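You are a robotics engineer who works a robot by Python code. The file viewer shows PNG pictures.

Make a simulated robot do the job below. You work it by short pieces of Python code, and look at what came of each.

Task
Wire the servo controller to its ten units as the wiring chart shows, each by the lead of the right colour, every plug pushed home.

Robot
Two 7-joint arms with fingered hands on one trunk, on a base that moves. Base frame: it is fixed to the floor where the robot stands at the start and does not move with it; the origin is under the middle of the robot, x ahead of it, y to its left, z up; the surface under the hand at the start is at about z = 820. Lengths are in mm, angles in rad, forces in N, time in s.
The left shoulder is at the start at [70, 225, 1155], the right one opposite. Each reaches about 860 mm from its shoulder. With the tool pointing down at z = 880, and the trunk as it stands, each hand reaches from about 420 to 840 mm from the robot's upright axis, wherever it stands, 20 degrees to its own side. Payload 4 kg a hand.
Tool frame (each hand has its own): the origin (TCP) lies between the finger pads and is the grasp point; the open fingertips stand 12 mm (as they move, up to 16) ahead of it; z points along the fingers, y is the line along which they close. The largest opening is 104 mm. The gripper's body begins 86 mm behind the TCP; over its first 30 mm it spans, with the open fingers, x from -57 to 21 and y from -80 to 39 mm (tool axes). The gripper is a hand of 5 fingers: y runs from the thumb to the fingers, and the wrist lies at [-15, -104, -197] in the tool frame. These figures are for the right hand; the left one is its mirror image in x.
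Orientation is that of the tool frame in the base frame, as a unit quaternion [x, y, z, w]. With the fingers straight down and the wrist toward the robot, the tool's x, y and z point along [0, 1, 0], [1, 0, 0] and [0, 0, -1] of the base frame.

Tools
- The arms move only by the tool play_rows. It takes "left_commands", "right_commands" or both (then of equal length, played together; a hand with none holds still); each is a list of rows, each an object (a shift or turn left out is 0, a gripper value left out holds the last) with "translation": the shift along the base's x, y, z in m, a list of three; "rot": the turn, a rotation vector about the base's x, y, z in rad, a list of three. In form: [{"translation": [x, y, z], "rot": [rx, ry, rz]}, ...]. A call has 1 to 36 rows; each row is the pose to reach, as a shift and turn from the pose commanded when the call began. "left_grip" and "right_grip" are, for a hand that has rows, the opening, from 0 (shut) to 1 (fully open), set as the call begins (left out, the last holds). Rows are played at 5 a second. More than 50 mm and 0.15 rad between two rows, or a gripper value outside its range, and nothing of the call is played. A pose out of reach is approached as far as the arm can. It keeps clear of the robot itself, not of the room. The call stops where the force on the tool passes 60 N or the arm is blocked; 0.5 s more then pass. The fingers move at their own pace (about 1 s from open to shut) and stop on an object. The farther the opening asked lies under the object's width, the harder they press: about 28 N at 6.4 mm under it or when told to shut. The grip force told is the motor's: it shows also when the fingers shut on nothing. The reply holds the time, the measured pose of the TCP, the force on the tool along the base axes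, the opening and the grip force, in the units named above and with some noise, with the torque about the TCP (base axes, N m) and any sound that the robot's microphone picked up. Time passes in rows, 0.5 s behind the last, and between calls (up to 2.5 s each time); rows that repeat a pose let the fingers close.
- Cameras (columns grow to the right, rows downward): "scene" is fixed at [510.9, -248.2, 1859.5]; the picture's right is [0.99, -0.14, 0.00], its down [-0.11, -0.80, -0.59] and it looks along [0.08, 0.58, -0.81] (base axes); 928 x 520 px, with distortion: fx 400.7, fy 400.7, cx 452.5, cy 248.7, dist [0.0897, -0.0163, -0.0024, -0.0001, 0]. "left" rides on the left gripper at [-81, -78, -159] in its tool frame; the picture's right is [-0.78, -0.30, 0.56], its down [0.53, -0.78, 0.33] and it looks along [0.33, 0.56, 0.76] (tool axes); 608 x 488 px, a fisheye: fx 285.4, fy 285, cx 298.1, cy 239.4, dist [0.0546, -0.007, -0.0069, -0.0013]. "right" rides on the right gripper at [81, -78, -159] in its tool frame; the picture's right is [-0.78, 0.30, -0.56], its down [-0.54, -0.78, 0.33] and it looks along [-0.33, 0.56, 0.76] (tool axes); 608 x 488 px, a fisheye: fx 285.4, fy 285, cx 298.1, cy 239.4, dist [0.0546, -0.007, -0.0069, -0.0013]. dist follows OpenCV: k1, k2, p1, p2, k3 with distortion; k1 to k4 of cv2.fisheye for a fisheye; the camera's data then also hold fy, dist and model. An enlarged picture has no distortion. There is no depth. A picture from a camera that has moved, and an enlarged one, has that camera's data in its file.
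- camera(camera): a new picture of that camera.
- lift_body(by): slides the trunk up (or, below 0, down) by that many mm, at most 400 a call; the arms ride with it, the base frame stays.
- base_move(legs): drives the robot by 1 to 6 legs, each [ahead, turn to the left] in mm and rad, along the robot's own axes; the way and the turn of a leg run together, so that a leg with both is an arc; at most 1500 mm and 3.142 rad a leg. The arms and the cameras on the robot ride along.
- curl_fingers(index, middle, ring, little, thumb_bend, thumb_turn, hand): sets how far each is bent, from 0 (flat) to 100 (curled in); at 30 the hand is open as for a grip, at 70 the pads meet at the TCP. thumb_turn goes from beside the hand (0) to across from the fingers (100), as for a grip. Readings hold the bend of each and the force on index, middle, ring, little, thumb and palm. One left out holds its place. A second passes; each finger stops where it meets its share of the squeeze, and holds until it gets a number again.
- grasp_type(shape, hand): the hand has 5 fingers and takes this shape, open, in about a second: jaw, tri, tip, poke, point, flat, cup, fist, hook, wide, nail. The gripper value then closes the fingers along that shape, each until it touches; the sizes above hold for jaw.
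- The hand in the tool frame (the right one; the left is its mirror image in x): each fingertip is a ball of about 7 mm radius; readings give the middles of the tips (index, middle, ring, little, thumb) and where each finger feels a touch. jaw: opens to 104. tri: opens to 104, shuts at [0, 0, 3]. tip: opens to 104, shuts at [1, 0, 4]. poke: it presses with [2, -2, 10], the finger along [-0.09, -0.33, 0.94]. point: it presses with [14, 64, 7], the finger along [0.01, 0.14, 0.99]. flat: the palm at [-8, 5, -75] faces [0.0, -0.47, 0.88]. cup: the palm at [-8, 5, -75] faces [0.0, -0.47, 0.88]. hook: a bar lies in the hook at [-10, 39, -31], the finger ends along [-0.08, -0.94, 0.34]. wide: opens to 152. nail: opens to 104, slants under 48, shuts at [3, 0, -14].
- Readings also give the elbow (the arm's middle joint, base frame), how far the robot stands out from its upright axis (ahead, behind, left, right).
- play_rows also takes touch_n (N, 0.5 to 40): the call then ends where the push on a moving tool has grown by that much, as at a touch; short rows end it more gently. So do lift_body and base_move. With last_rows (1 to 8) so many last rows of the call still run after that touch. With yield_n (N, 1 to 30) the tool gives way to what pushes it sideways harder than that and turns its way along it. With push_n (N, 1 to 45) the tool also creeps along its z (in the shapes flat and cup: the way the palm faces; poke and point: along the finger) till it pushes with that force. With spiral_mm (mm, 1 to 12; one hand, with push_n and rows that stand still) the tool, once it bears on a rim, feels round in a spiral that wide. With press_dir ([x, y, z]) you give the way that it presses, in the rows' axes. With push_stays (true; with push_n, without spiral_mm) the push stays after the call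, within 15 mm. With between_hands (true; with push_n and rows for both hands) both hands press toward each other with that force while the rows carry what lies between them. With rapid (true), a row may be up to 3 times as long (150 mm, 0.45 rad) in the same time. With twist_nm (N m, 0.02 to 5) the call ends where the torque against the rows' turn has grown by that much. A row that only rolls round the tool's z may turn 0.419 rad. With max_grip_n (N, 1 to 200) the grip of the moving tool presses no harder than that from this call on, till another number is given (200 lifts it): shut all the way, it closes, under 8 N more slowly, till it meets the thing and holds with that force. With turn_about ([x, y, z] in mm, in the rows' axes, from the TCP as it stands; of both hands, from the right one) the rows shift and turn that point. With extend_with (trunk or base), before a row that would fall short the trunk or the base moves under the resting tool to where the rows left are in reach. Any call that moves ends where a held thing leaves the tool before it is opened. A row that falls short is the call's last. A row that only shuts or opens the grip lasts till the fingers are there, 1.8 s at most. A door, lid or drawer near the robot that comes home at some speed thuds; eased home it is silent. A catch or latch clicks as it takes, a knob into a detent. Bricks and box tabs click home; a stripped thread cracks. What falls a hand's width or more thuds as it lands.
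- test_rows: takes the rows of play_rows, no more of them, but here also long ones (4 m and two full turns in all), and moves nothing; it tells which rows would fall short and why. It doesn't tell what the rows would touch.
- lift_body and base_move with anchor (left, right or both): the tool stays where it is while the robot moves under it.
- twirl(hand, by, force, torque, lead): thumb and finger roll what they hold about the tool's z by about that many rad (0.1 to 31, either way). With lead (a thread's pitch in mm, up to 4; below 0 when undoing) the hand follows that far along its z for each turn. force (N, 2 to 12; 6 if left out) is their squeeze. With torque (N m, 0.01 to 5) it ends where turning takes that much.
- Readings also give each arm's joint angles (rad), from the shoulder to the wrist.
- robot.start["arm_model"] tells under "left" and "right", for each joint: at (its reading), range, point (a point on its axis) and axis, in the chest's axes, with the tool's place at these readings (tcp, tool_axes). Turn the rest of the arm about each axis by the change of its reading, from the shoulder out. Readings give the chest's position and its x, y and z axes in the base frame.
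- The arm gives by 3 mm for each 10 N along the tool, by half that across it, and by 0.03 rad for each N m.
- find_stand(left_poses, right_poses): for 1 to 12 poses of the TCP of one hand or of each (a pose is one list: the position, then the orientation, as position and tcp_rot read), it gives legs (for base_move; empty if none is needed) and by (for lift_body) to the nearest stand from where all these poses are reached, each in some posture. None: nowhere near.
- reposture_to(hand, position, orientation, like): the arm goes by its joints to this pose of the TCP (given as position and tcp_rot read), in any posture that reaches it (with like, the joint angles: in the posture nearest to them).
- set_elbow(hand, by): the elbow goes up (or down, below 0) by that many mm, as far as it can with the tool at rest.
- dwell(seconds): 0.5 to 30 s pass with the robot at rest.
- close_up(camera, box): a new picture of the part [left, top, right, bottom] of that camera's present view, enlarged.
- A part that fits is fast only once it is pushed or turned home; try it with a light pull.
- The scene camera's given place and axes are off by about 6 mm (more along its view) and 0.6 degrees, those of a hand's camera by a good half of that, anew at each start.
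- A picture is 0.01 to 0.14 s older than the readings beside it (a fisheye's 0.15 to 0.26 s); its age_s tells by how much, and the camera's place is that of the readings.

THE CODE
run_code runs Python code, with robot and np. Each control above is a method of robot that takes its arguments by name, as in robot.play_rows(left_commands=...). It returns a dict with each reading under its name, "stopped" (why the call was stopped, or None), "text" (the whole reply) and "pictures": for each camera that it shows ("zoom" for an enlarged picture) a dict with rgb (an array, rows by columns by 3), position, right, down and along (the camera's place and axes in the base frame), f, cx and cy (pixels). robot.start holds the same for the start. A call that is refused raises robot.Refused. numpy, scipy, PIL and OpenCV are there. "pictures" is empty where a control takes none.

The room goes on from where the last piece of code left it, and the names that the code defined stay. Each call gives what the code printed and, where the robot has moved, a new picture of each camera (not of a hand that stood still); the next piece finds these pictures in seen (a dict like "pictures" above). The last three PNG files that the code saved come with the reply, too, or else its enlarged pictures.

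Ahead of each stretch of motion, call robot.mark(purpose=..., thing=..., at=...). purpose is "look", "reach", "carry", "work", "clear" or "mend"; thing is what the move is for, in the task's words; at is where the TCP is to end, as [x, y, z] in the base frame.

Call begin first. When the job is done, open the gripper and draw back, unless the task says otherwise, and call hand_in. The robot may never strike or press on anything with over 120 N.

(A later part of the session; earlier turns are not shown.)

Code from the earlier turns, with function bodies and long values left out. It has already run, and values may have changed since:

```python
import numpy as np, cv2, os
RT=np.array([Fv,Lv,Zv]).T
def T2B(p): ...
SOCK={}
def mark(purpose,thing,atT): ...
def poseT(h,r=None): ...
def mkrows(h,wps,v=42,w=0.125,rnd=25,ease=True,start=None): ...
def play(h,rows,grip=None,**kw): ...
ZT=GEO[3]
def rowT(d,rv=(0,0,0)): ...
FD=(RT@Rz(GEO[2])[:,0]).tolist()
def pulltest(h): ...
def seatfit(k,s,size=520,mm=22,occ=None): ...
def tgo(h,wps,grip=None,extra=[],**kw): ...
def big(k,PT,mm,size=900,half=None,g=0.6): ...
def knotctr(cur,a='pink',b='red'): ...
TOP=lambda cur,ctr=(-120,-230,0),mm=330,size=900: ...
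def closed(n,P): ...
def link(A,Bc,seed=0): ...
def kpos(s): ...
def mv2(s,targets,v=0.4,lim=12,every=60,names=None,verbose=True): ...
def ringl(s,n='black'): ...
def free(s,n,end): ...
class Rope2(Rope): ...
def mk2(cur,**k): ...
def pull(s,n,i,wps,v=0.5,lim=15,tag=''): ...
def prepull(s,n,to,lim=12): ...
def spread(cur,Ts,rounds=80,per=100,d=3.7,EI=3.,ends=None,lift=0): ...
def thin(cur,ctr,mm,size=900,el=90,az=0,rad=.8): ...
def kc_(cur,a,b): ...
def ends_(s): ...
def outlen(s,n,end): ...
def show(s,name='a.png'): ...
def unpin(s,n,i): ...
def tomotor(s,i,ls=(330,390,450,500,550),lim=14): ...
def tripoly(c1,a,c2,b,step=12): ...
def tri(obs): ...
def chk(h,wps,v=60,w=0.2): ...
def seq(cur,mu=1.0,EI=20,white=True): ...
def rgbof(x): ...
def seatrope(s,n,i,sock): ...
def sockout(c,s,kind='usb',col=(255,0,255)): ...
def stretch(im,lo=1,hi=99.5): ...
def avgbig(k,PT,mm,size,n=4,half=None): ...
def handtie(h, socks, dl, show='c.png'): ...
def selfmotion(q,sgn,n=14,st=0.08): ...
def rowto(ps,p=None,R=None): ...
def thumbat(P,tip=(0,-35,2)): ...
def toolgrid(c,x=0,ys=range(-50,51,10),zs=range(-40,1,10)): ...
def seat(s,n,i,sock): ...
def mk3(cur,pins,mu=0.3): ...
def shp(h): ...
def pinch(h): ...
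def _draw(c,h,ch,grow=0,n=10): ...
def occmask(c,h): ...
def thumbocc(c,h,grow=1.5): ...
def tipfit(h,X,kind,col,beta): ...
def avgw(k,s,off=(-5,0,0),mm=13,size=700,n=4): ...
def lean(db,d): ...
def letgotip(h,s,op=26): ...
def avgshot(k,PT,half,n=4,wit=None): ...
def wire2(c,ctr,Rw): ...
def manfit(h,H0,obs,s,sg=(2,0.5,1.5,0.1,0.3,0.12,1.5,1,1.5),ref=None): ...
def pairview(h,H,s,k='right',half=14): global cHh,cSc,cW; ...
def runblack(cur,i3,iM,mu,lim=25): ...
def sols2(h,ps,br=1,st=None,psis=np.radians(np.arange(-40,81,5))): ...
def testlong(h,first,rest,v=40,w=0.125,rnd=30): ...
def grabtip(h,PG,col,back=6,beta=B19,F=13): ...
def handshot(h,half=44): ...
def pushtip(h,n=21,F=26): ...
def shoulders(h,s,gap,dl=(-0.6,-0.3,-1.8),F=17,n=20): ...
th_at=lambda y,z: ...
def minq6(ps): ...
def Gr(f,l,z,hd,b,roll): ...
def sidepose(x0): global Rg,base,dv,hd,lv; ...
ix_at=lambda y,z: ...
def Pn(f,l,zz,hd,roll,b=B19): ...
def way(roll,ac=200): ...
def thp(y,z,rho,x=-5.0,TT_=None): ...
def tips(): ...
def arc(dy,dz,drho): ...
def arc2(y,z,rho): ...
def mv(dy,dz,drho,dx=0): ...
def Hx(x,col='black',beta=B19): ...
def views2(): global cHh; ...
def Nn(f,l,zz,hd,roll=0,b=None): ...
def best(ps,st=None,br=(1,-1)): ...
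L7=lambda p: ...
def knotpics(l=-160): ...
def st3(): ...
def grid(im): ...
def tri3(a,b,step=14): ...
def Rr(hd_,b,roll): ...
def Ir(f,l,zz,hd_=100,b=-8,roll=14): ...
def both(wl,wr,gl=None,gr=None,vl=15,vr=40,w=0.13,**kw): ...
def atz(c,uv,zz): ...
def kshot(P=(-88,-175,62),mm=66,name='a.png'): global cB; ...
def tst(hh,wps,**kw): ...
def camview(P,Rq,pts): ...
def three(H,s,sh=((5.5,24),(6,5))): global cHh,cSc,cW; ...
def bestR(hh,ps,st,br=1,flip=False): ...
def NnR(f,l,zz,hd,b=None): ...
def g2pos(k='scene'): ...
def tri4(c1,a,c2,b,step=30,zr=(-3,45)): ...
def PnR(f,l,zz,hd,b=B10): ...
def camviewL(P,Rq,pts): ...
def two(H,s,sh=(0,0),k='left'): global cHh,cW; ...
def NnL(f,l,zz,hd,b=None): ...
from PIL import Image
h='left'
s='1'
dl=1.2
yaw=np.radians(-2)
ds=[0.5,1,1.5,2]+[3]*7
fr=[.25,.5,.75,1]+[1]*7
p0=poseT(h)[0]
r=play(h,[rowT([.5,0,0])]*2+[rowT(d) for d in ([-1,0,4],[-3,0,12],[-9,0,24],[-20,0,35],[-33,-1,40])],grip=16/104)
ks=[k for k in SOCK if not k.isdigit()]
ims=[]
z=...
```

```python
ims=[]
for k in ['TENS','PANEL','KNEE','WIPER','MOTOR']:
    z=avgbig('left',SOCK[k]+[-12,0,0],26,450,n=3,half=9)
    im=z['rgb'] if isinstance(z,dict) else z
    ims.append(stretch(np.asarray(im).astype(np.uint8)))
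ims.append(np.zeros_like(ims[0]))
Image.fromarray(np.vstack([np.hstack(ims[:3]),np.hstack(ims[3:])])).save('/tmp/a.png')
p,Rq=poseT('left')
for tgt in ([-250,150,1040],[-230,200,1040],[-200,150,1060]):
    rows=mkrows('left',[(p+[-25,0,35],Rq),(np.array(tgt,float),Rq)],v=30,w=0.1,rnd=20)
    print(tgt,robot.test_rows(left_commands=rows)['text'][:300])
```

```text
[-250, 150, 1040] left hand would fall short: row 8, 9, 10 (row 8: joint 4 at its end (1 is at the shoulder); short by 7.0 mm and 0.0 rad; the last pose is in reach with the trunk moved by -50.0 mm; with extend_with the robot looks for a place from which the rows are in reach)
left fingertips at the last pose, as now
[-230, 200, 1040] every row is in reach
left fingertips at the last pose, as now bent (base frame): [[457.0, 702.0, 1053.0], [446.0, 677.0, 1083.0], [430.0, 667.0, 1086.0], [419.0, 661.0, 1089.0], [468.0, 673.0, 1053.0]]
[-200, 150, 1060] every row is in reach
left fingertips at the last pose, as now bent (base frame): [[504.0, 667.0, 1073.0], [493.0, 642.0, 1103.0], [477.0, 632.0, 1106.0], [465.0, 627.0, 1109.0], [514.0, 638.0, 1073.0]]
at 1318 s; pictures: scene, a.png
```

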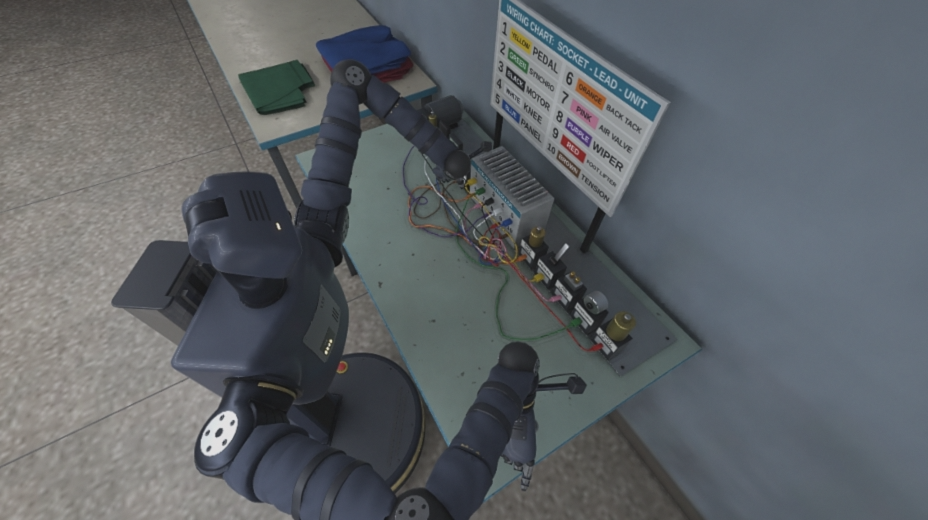

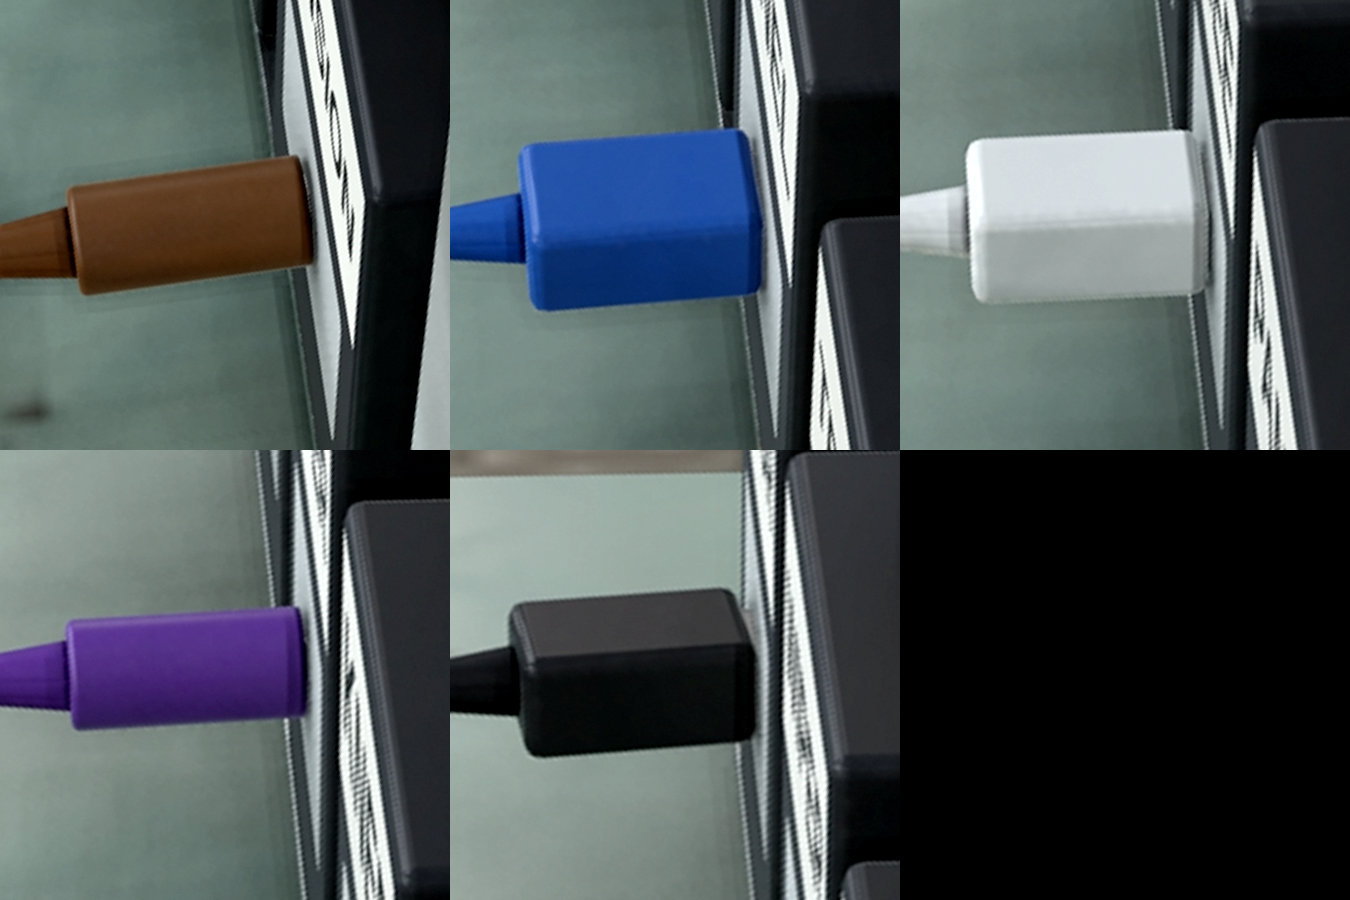

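```python
z=avgbig('left',SOCK['MOTOR']+[-8,0,0],18,700,n=5,half=6)
im=z['rgb'] if isinstance(z,dict) else z
im=np.asarray(im).astype(float); im=(255*(np.clip(im/im.max(),0,1))**0.6).astype(np.uint8)
Image.fromarray(im).save('/tmp/a.png')
z=robot.close_up(camera='scene',box=[440,195,560,315])['pictures']['zoom']
Image.fromarray(stretch(z['rgb'])).resize((1000,1000),Image.LANCZOS).save('/tmp/b.png')
z=robot.close_up(camera='scene',box=[390,110,640,370])['pictures']['zoom']
print(z['rgb'].shape)
Image.fromarray(stretch(z['rgb'])).resize((1000,1040),Image.LANCZOS).save('/tmp/c.png')
print({k:v.round(1) for k,v in SOCK.items()})
```

```text
(518, 928, 3)
{'1': array([  1.4,  95.5, 927.5]), '6': array([  1.4,  95.5, 862.5]), 'TENS': array([  1.7, 187.5, 856.6]), 'BACK': array([  -0.1, -196.4,  856.6]), '2': array([  1.1,  45.5, 927.5]), '7': array([  1.1,  45.5, 862.5]), 'PANEL': array([  2.1, 269.5, 856.6]), 'PEDAL': array([  -0.5, -278.4,  856.6]), '3': array([  0.9,  -4.5, 927.5]), '8': array([  0.9,  -4.5, 862.5]), 'KNEE': array([  2.5, 351.5, 856.6]), 'AIR': array([  -0.9, -360.4,  856.6]), '4': array([  0.6, -54.4, 927.5]), '9': array([  0.6, -54.4, 862.5]), 'WIPER': array([  2.9, 433.5, 856.6]), 'SYN': array([  -1.3, -442.4,  856.6]), '5': array([   0.4, -104.4,  927.5]), '10': array([   0.4, -104.4,  862.5]), 'MOTOR': array([  3.3, 515.5, 856.6]), 'FOOT': array([  -1.7, -524.4,  856.6])}
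at 1318 s; pictures: a.png, b.png, c.png
```

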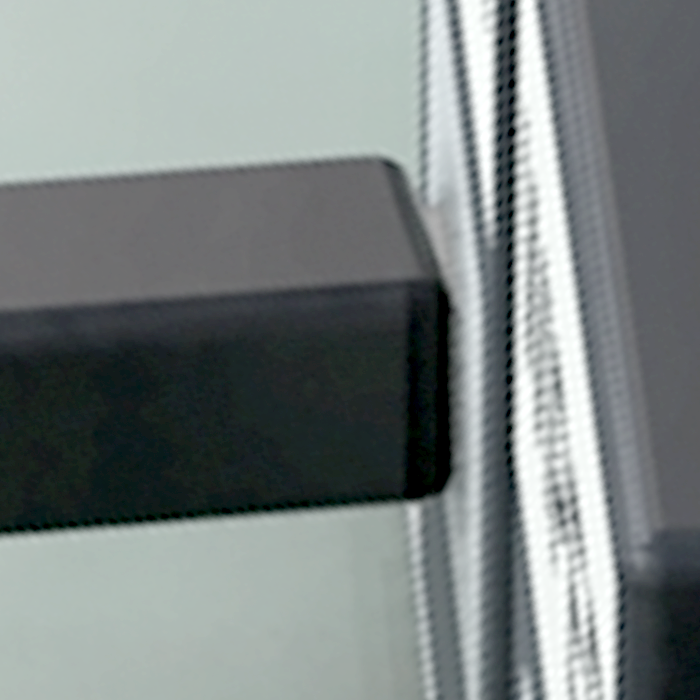

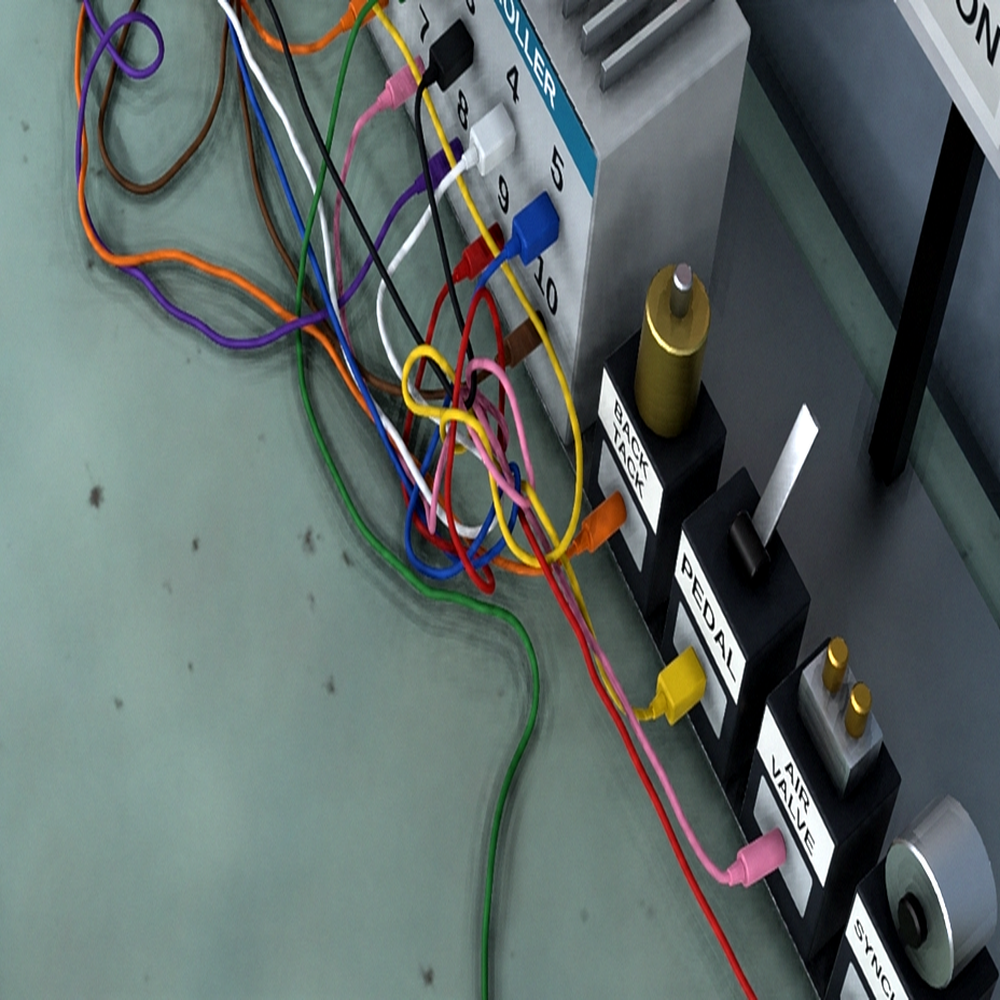

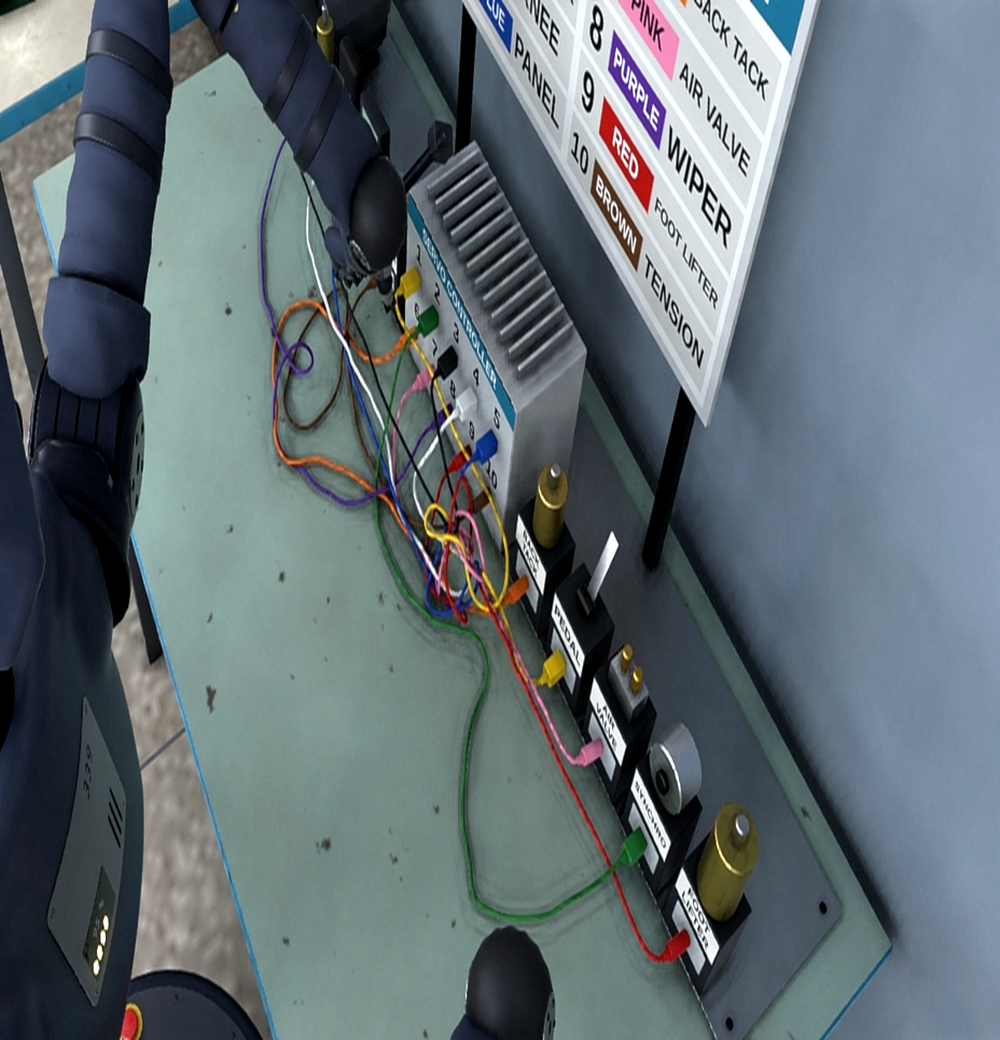

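```python
import cv2
from PIL import ImageDraw
def orthoT(c,ctr,zz,fr=(-32,6),lr=(-13,13),ppm=16):
    fs=np.arange(fr[0],fr[1],1/ppm); ls=np.arange(lr[1],lr[0],-1/ppm)
    Fq,Lq=np.meshgrid(fs,ls)
    P=np.stack([ctr[0]+Fq,ctr[1]+Lq,np.full_like(Fq,zz)],-1).reshape(-1,3)
    o=np.array(T2B(np.zeros(3))); Pb=P@RT.T+o
    d=Pb-np.array(c['position'])
    x=d@np.array(c['right']); y=d@np.array(c['down']); w=d@np.array(c['along'])
    u=(c['cx']+c['f']*x/w).reshape(Fq.shape).astype(np.float32); v=(c['cy']+c['f']*y/w).reshape(Fq.shape).astype(np.float32)
    return cv2.remap(c['rgb'],u,v,cv2.INTER_CUBIC)
print(np.array(T2B(np.array([10.,20,900])))-(RT@np.array([10.,20,900])+np.array(T2B(np.zeros(3)))))
CS={}
def tile(k):
    c=avgbig('left',SOCK[k]+[-13,0,0],26,900,n=3,half=(9 if not k.isdigit() else None)); CS[k]=c
    im=orthoT(c,SOCK[k],SOCK[k][2]+5.0)
    im=(255*(im/255.)**0.7).astype(np.uint8)
    I=Image.fromarray(im); D=ImageDraw.Draw(I)
    for f_ in (-28,-26,-24,-2,0,2):
        x=(f_+32)*16; D.line([(x,0),(x,25)],fill=(255,0,0)); D.line([(x,390),(x,416)],fill=(255,0,0)); D.text((x+2,26),str(f_),fill=(255,0,0))
    D.text((250,5),k,fill=(255,0,0))
    return np.asarray(I)
T=[tile(k) for k in ['1','2','3','4']]
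Image.fromarray(np.vstack([np.hstack(T[:2]),np.hstack(T[2:])])).save('/tmp/a.png')
T=[tile(k) for k in ['PANEL','KNEE','MOTOR']]
Image.fromarray(np.vstack(T)).save('/tmp/b.png')
```

```text
[0. 0. 0.]
at 1318 s; pictures: a.png, b.png
```

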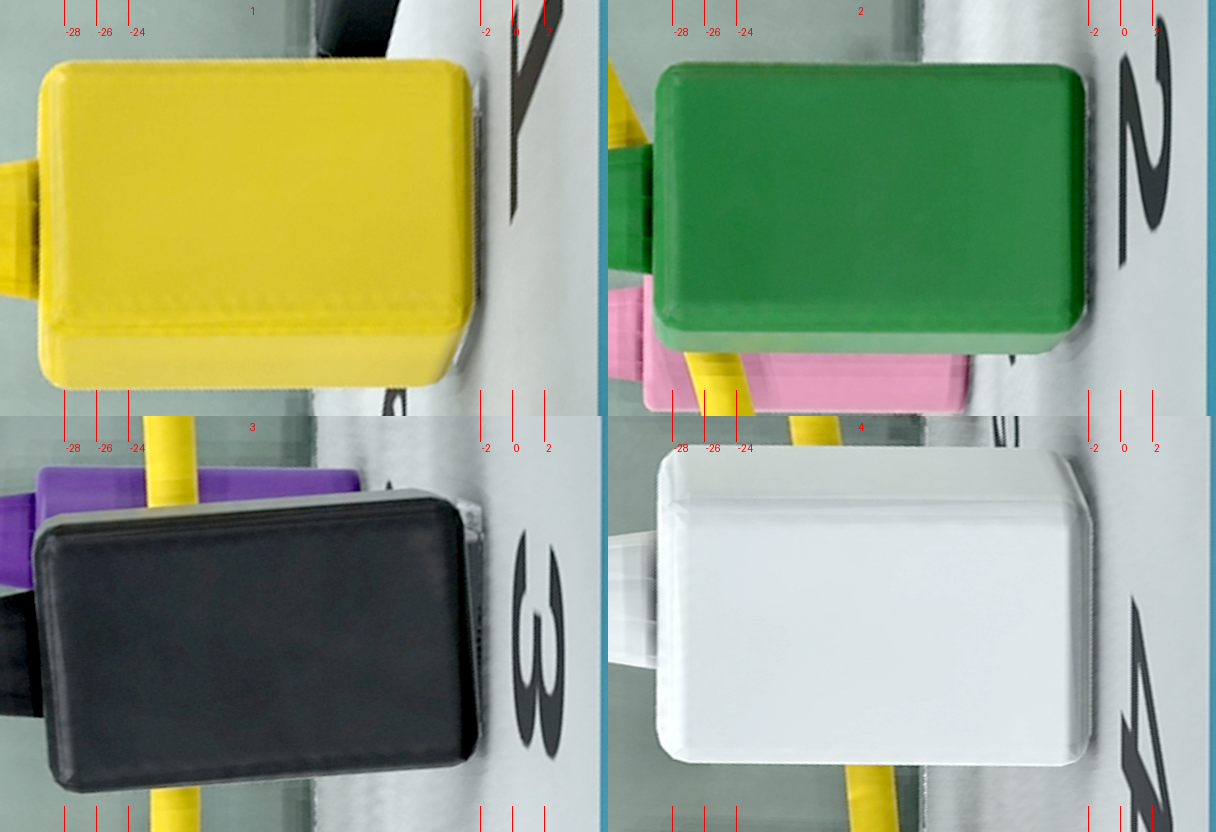

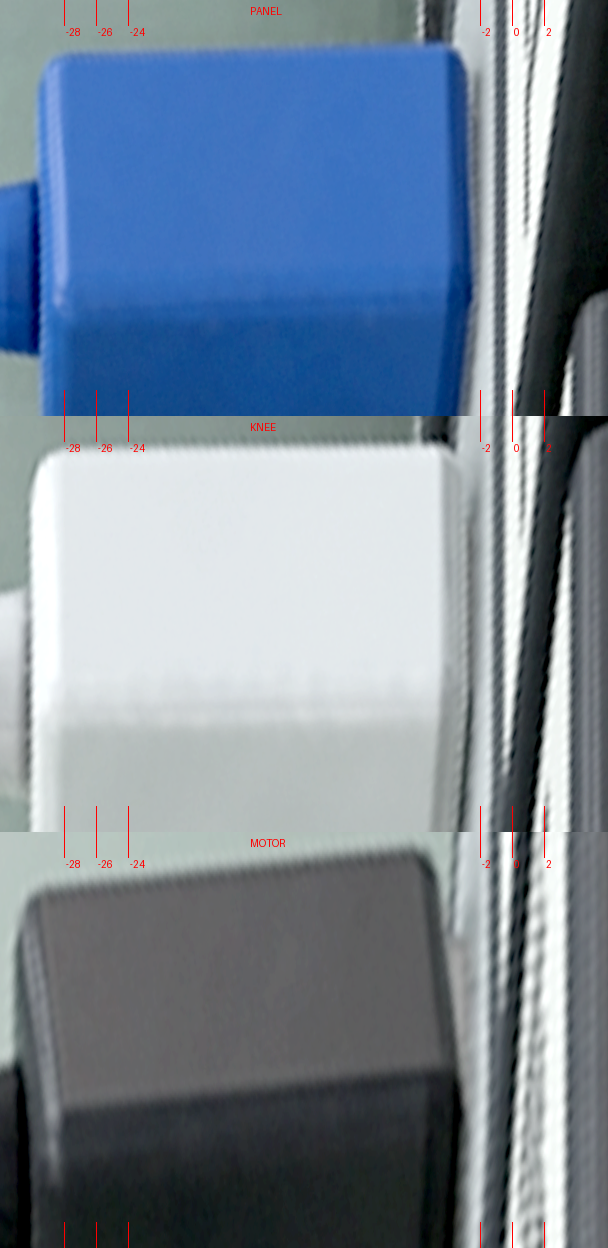

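```python
p,Rq=poseT('left')
for hd in (0,10,20,30):
    g=NnL(-72,545,130,hd)
    rows=mkrows('left',[(p+[-12,150,15],Rq),g],v=35,w=0.1,rnd=40)
    print(hd,len(rows),robot.test_rows(left_commands=rows)['text'][:200])
    g2=NnL(-36,514,SOCK['MOTOR'][2]+1.5-ZT,hd)
    rows=mkrows('left',[(p+[-12,150,15],Rq),g,g2],v=45,w=0.14,rnd=10)
    print('   ',robot.test_rows(left_commands=rows)['text'][:200])
```

```text
0 15 every row is in reach
left fingertips at the last pose, as now bent (base frame): [[473.0, 1081.0, 947.0], [462.0, 1056.0, 977.0], [446.0, 1046.0, 980.0], [434.0, 1040.0, 983.0], [483.0, 1052.0, 947.0
    every row is in reach
left fingertips at the last pose, as now bent (base frame): [[518.0, 1066.0, 856.0], [507.0, 1041.0, 886.0], [491.0, 1031.0, 890.0], [479.0, 1025.0, 892.0], [528.0, 1037.0, 857.0
10 15 every row is in reach
left fingertips at the last pose, as now bent (base frame): [[471.0, 1080.0, 947.0], [464.0, 1053.0, 977.0], [450.0, 1041.0, 980.0], [440.0, 1033.0, 983.0], [486.0, 1053.0, 947.0
    every row is in reach
left fingertips at the last pose, as now bent (base frame): [[516.0, 1065.0, 856.0], [509.0, 1038.0, 886.0], [495.0, 1026.0, 890.0], [485.0, 1018.0, 892.0], [531.0, 1038.0, 857.0
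20 15 every row is in reach
left fingertips at the last pose, as now bent (base frame): [[469.0, 1078.0, 947.0], [467.0, 1051.0, 977.0], [455.0, 1036.0, 980.0], [446.0, 1027.0, 983.0], [488.0, 1054.0, 947.0
    every row is in reach
left fingertips at the last pose, as now bent (base frame): [[514.0, 1063.0, 856.0], [512.0, 1036.0, 886.0], [500.0, 1021.0, 890.0], [491.0, 1012.0, 892.0], [533.0, 1039.0, 857.0
30 15 every row is in reach
left fingertips at the last pose, as now bent (base frame): [[467.0, 1076.0, 947.0], [470.0, 1049.0, 977.0], [461.0, 1032.0, 980.0], [454.0, 1021.0, 983.0], [491.0, 1056.0, 947.0
    every row is in reach
left fingertips at the last pose, as now bent (base frame): [[512.0, 1061.0, 856.0], [515.0, 1034.0, 886.0], [506.0, 1017.0, 890.0], [499.0, 1006.0, 892.0], [536.0, 1041.0, 857.0
at 1318 s; pictures: scene
```

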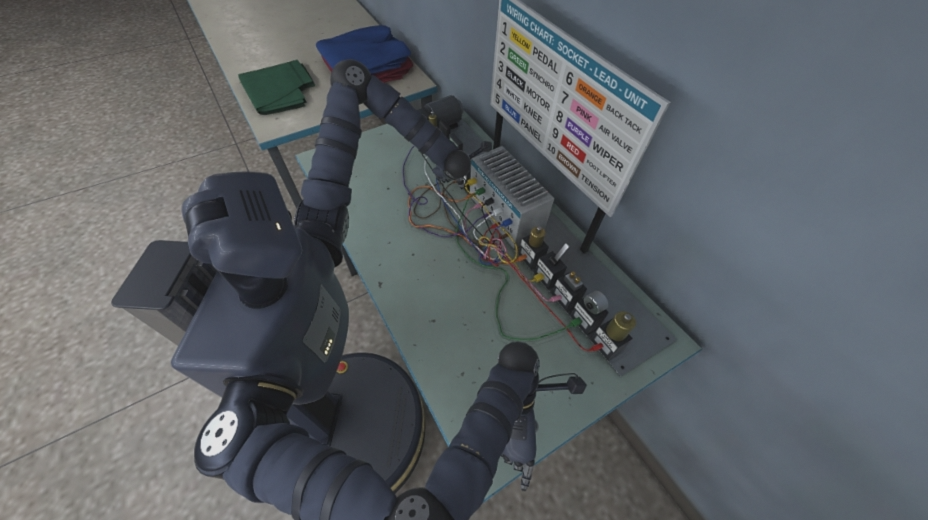

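```python
h='left'
g=NnL(-68,522,100,0)
mark('look','black plug in MOTOR',g[0])
r=tgo(h,[(p+[-12,150,12],Rq),(g[0]+[-8,-90,40],g[1]),g],v=38,w=0.1,rnd=60)
def tile(k):
    c=avgbig('left',SOCK[k]+[-13,0,0],26,900,n=3); CS[k]=c
    im=orthoT(c,SOCK[k],SOCK[k][2]+5.0)
    im=(255*(im/255.)**0.7).astype(np.uint8)
    I=Image.fromarray(im); D=ImageDraw.Draw(I)
    for f_ in (-28,-26,-24,-2,0,2):
        x=(f_+32)*16; D.line([(x,0),(x,25)],fill=(255,0,0)); D.line([(x,390),(x,416)],fill=(255,0,0)); D.text((x+2,26),str(f_),fill=(255,0,0))
    D.text((250,5),k,fill=(255,0,0))
    return np.asarray(I)
T=[tile(k) for k in ['PANEL','KNEE','MOTOR']]
Image.fromarray(np.vstack(T)).save('/tmp/b.png')
Image.fromarray(CS['MOTOR']['rgb']).save('/tmp/a.png')
```

```text
t1321.1 left at [-67.6 521.4 903. ] F(tab) [ 0.2  0.1 -0.5] open 17.1 grip 0.0 q [ 0.48  1.92 -1.51  1.   -1.4   0.6  -1.51] | stopped: None | left joints allow a turn about the tool's z of: [0.524, -0.698]
Traceback (most recent call last):
  File "code187", line 3, in big
    z=corr(zoomP(k,c0,PT,half),k); s=straight(z,PT,mm,size); s['raw']=s['rgb']; s['rgb']=gam(s['rgb'],g).copy(); return s
           ~~~~~^^^^^^^^^^^^^^
  File "code16", line 21, in zoomP
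    return zoomat(k,corr(c,k),T2B(PT),half,name)
  File "code4", line 10, in zoomat
    return zoom(cam,b,name)
  File "code66", line 25, in zoom
    p=fixcam(cam,robot.close_up(camera=cam,box=box)['pictures']['zoom'])
                 ~~~~~~~~~~~~~~^^^^^^^^^^^^^^^^^^^^
Refused: 524 is not a number from 0 to 488
at 1321 s; pictures: scene, left
```

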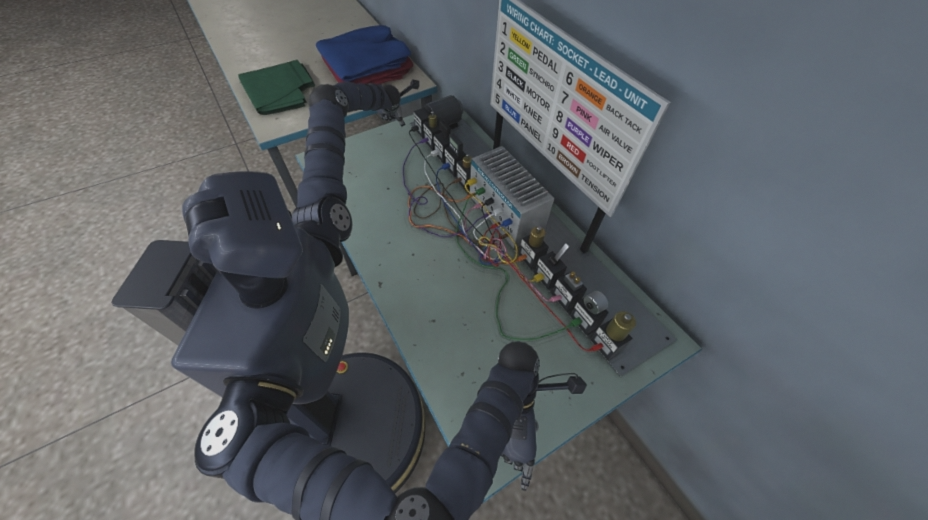

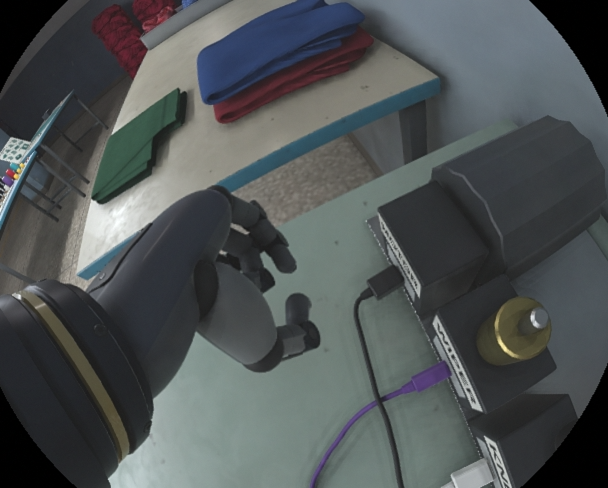

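```python
T=[tile(k) for k in ['WIPER','MOTOR']]
Image.fromarray(np.vstack(T)).save('/tmp/b.png')
Image.fromarray(CS['MOTOR']['rgb']).save('/tmp/a.png')
ims=[]
for k in ['PANEL','KNEE','MOTOR']:
    z=avgbig('scene',SOCK[k]+[-12,0,0],24,450,n=3,half=9); ims.append(z['rgb'])
Image.fromarray(np.hstack(ims)).save('/tmp/c.png')
```

```text
at 1321 s; pictures: b.png, a.png, c.png
```

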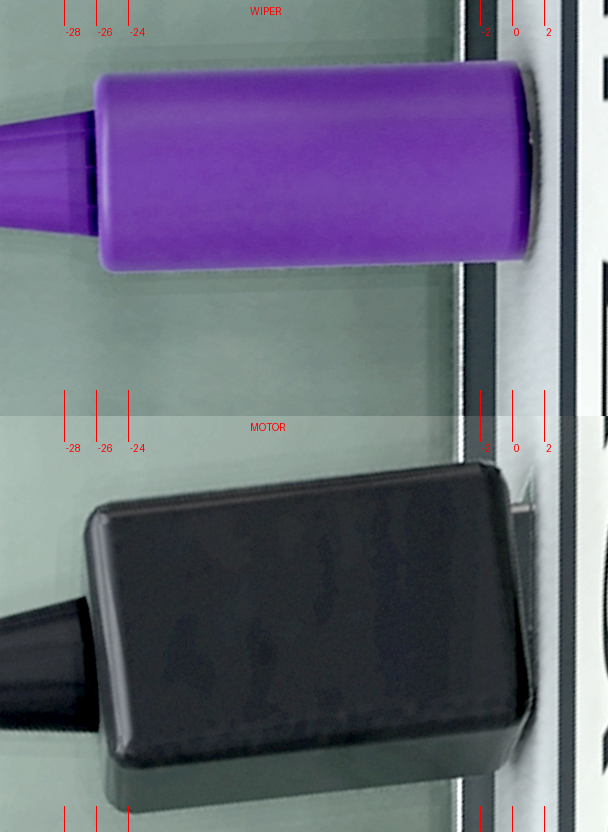

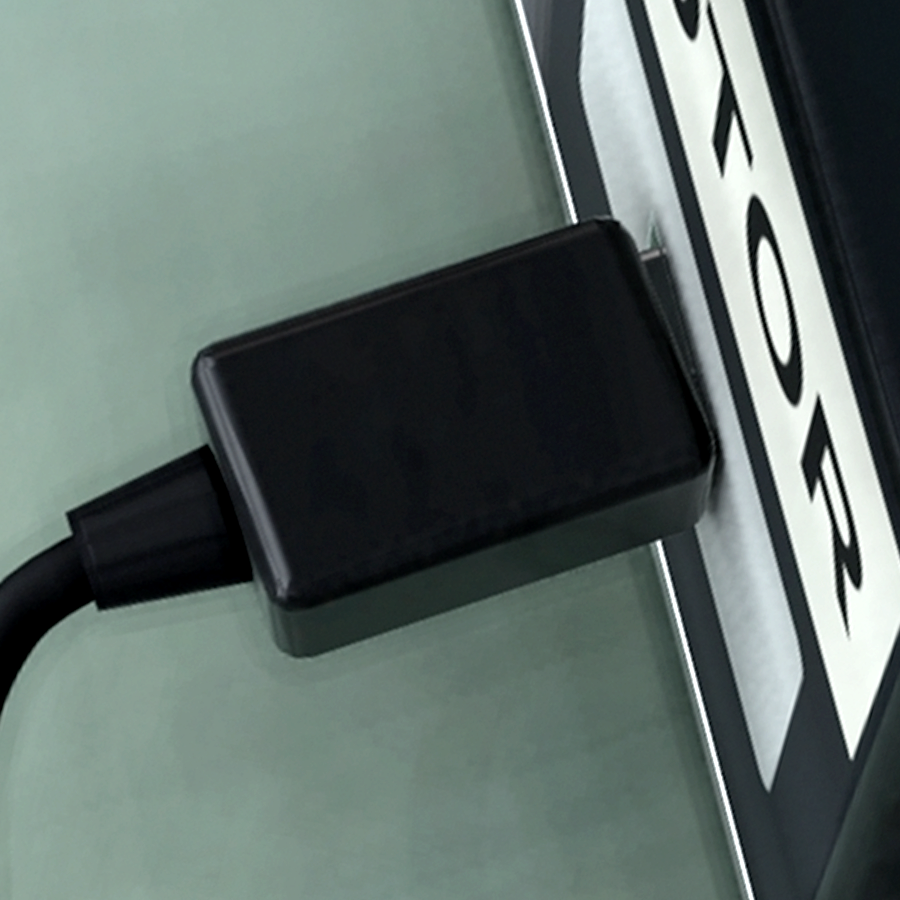

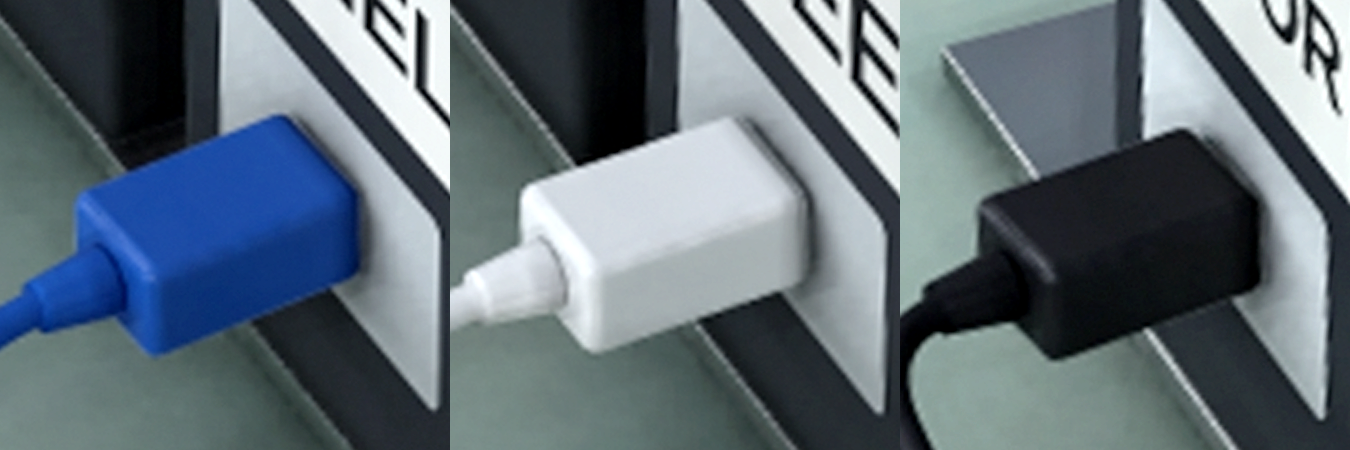

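```python
c=avgbig('scene',np.array([-70,-150,ZT+35.]),85,1200,n=5)
Image.fromarray(c['rgb']).save('/tmp/a.png')
c2=avgbig('scene',np.array([-60,-130,ZT+45.]),45,1000,n=5)
Image.fromarray(c2['rgb']).save('/tmp/b.png')
```

```text
at 1321 s; pictures: a.png, b.png
```

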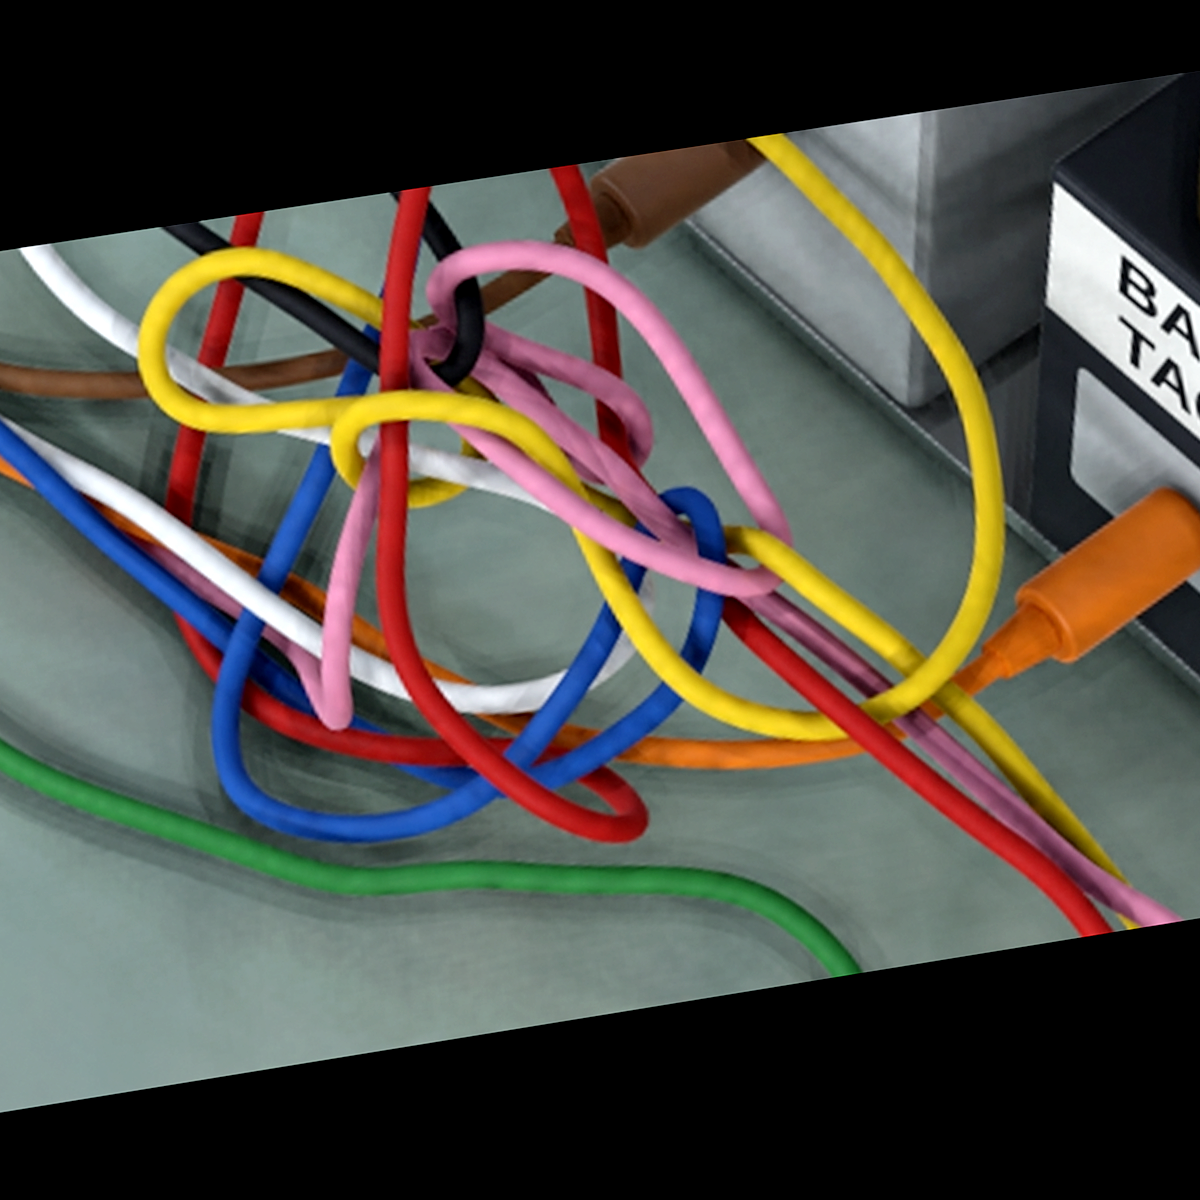

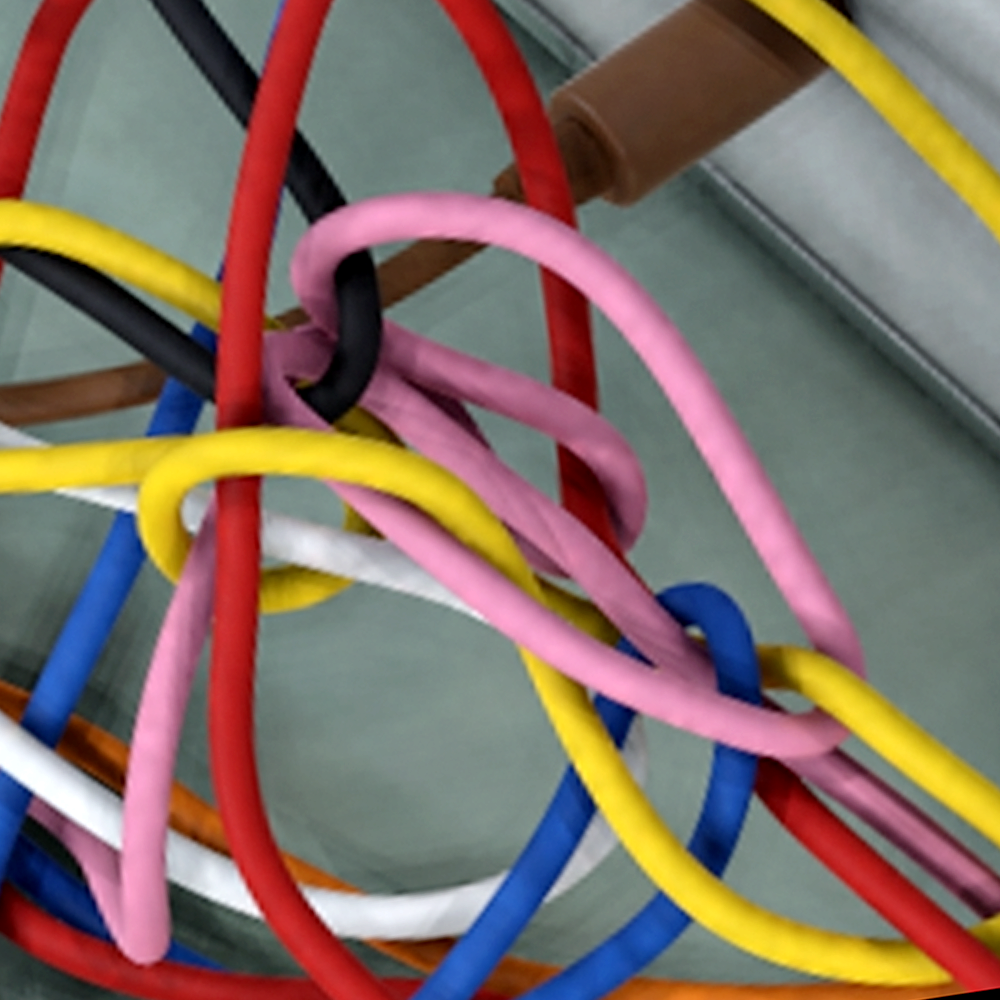

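```python
REF={k:avgbig('scene',SOCK[k]+[-14,0,0],26,390,n=3,half=9)['rgb'] for k in ['3','AIR','PEDAL','FOOT','1','7']}
s='MOTOR'
c=CS['MOTOR']; sl=atz(c,(160,545),SOCK[s][2]-ZT); print('sleeve',sl)
g=NnL(sl[0]-4.5, sl[1]+0.6, SOCK[s][2]+1.5-ZT, 5)
mark('mend','black plug in MOTOR',g[0])
r=tgo(h,[(g[0]+[-3,0,24],g[1]),g],grip=15/104,v=11,w=0.04,rnd=10,touch_n=4)
print(poseT(h)[0], g[0])
z=big('left',SOCK[s]+[-22,0,0],35,700)
Image.fromarray(stretch(z['rgb'])).save('/tmp/a.png')
```

```text
sleeve [-27.2 513.7  38. ]
t1324.6 left at [-32.6 513.7 842.4] F(tab) [0.4 0.3 0.9] open 15.0 grip 0.2 q [ 0.43  1.67 -1.4   0.73 -1.46  0.69 -1.45] | stopped: None | left joints allow a turn about the tool's z of: [0.524, -0.349]
[-32.571 513.735 842.4  ] [-31.939 514.279 843.512]
at 1325 s; pictures: scene, left, a.png
```

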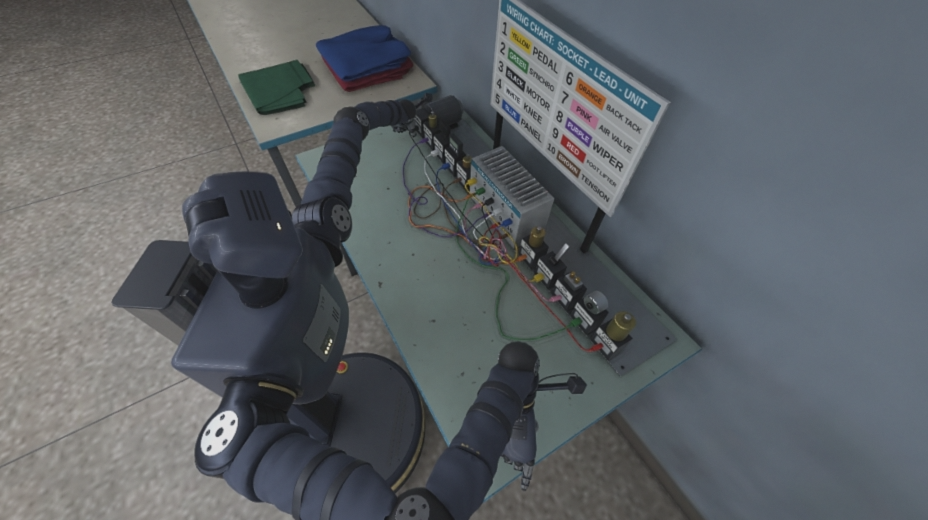

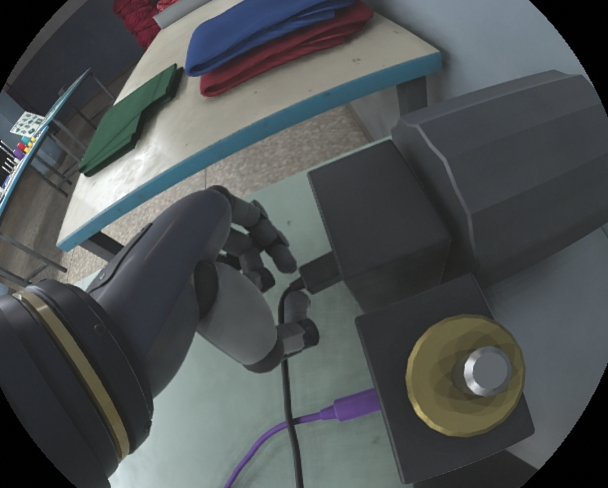

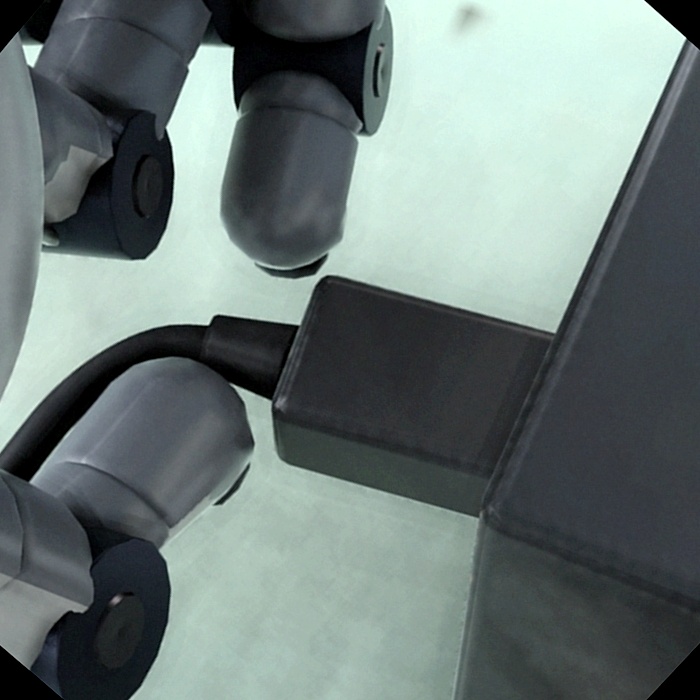

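```python
r=play(h,[rowT([.5,.5,0])]+[rowT([1.0,1.0,0])]*3,grip=0.0,max_grip_n=20)
z=big('left',SOCK[s]+[-22,0,0],35,700); a0=stretch(z['rgb'])
dl=3.0; yaw=np.radians(-5)
ds=[0.5,1,1.5,2]+[3]*7
fr=[.25,.5,.75,1]+[1]*7
p0=poseT(h)[0]
if r['stopped'] is None:
    r=play(h,[rowT((d,dl*q,0),(0,0,yaw*q)) for d,q in zip(ds,fr)],push_n=23,press_dir=FD)
    print(poseT(h)[0]-p0)
z=big('left',SOCK[s]+[-22,0,0],35,700)
Image.fromarray(np.hstack([a0,stretch(z['rgb'])])).save('/tmp/a.png')
def cmpref():
    N={k:avgbig('scene',SOCK[k]+[-14,0,0],26,390,n=3,half=9)['rgb'] for k in REF}
    ks=['3','AIR','PEDAL','FOOT']
    return np.vstack([np.hstack([REF[k] for k in ks]),np.hstack([N[k] for k in ks]),np.hstack([np.clip(128+2*(N[k].astype(int)-REF[k]),0,255).astype(np.uint8) for k in ks])])
Image.fromarray(cmpref()).save('/tmp/b.png')
```

```text
t1326.5 left at [-32.8 515.3 842.2] F(tab) [-2.1 -1.9  0.5] open 0.1 grip 20.1 q [ 0.43  1.67 -1.4   0.72 -1.45  0.69 -1.46] | stopped: None | left_mean force: [-1.97, -2.22, -0.02] ; left_touch: [[-4.7, -1.7, -14.7], -, -, -, [-2.4, -7.1, -16.4]] ; right_mean force: [0.13, 0.23, 0.14] ; left joints allow a turn about the tool's z of: [0.524, -0.349]
t1328.9 left at [-28.2 520.2 842.1] F(tab) [-24.9  -4.9  -0.3] open 0.1 grip 19.7 q [ 0.43  1.64 -1.43  0.66 -1.36  0.63 -1.61] | stopped: None | left_mean force: [-20.59, -12.93, 0.21] ; left_touch: [[-6.0, 0.2, -14.6], -, -, -, [-1.2, -7.0, -15.8]] ; right_mean force: [-0.04, -0.19, 0.0] ; left joints allow a turn about the tool's z of: [0.349, -0.175]
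[ 3.977  4.636 -0.271]
at 1329 s; pictures: scene, left, a.png, b.png
```

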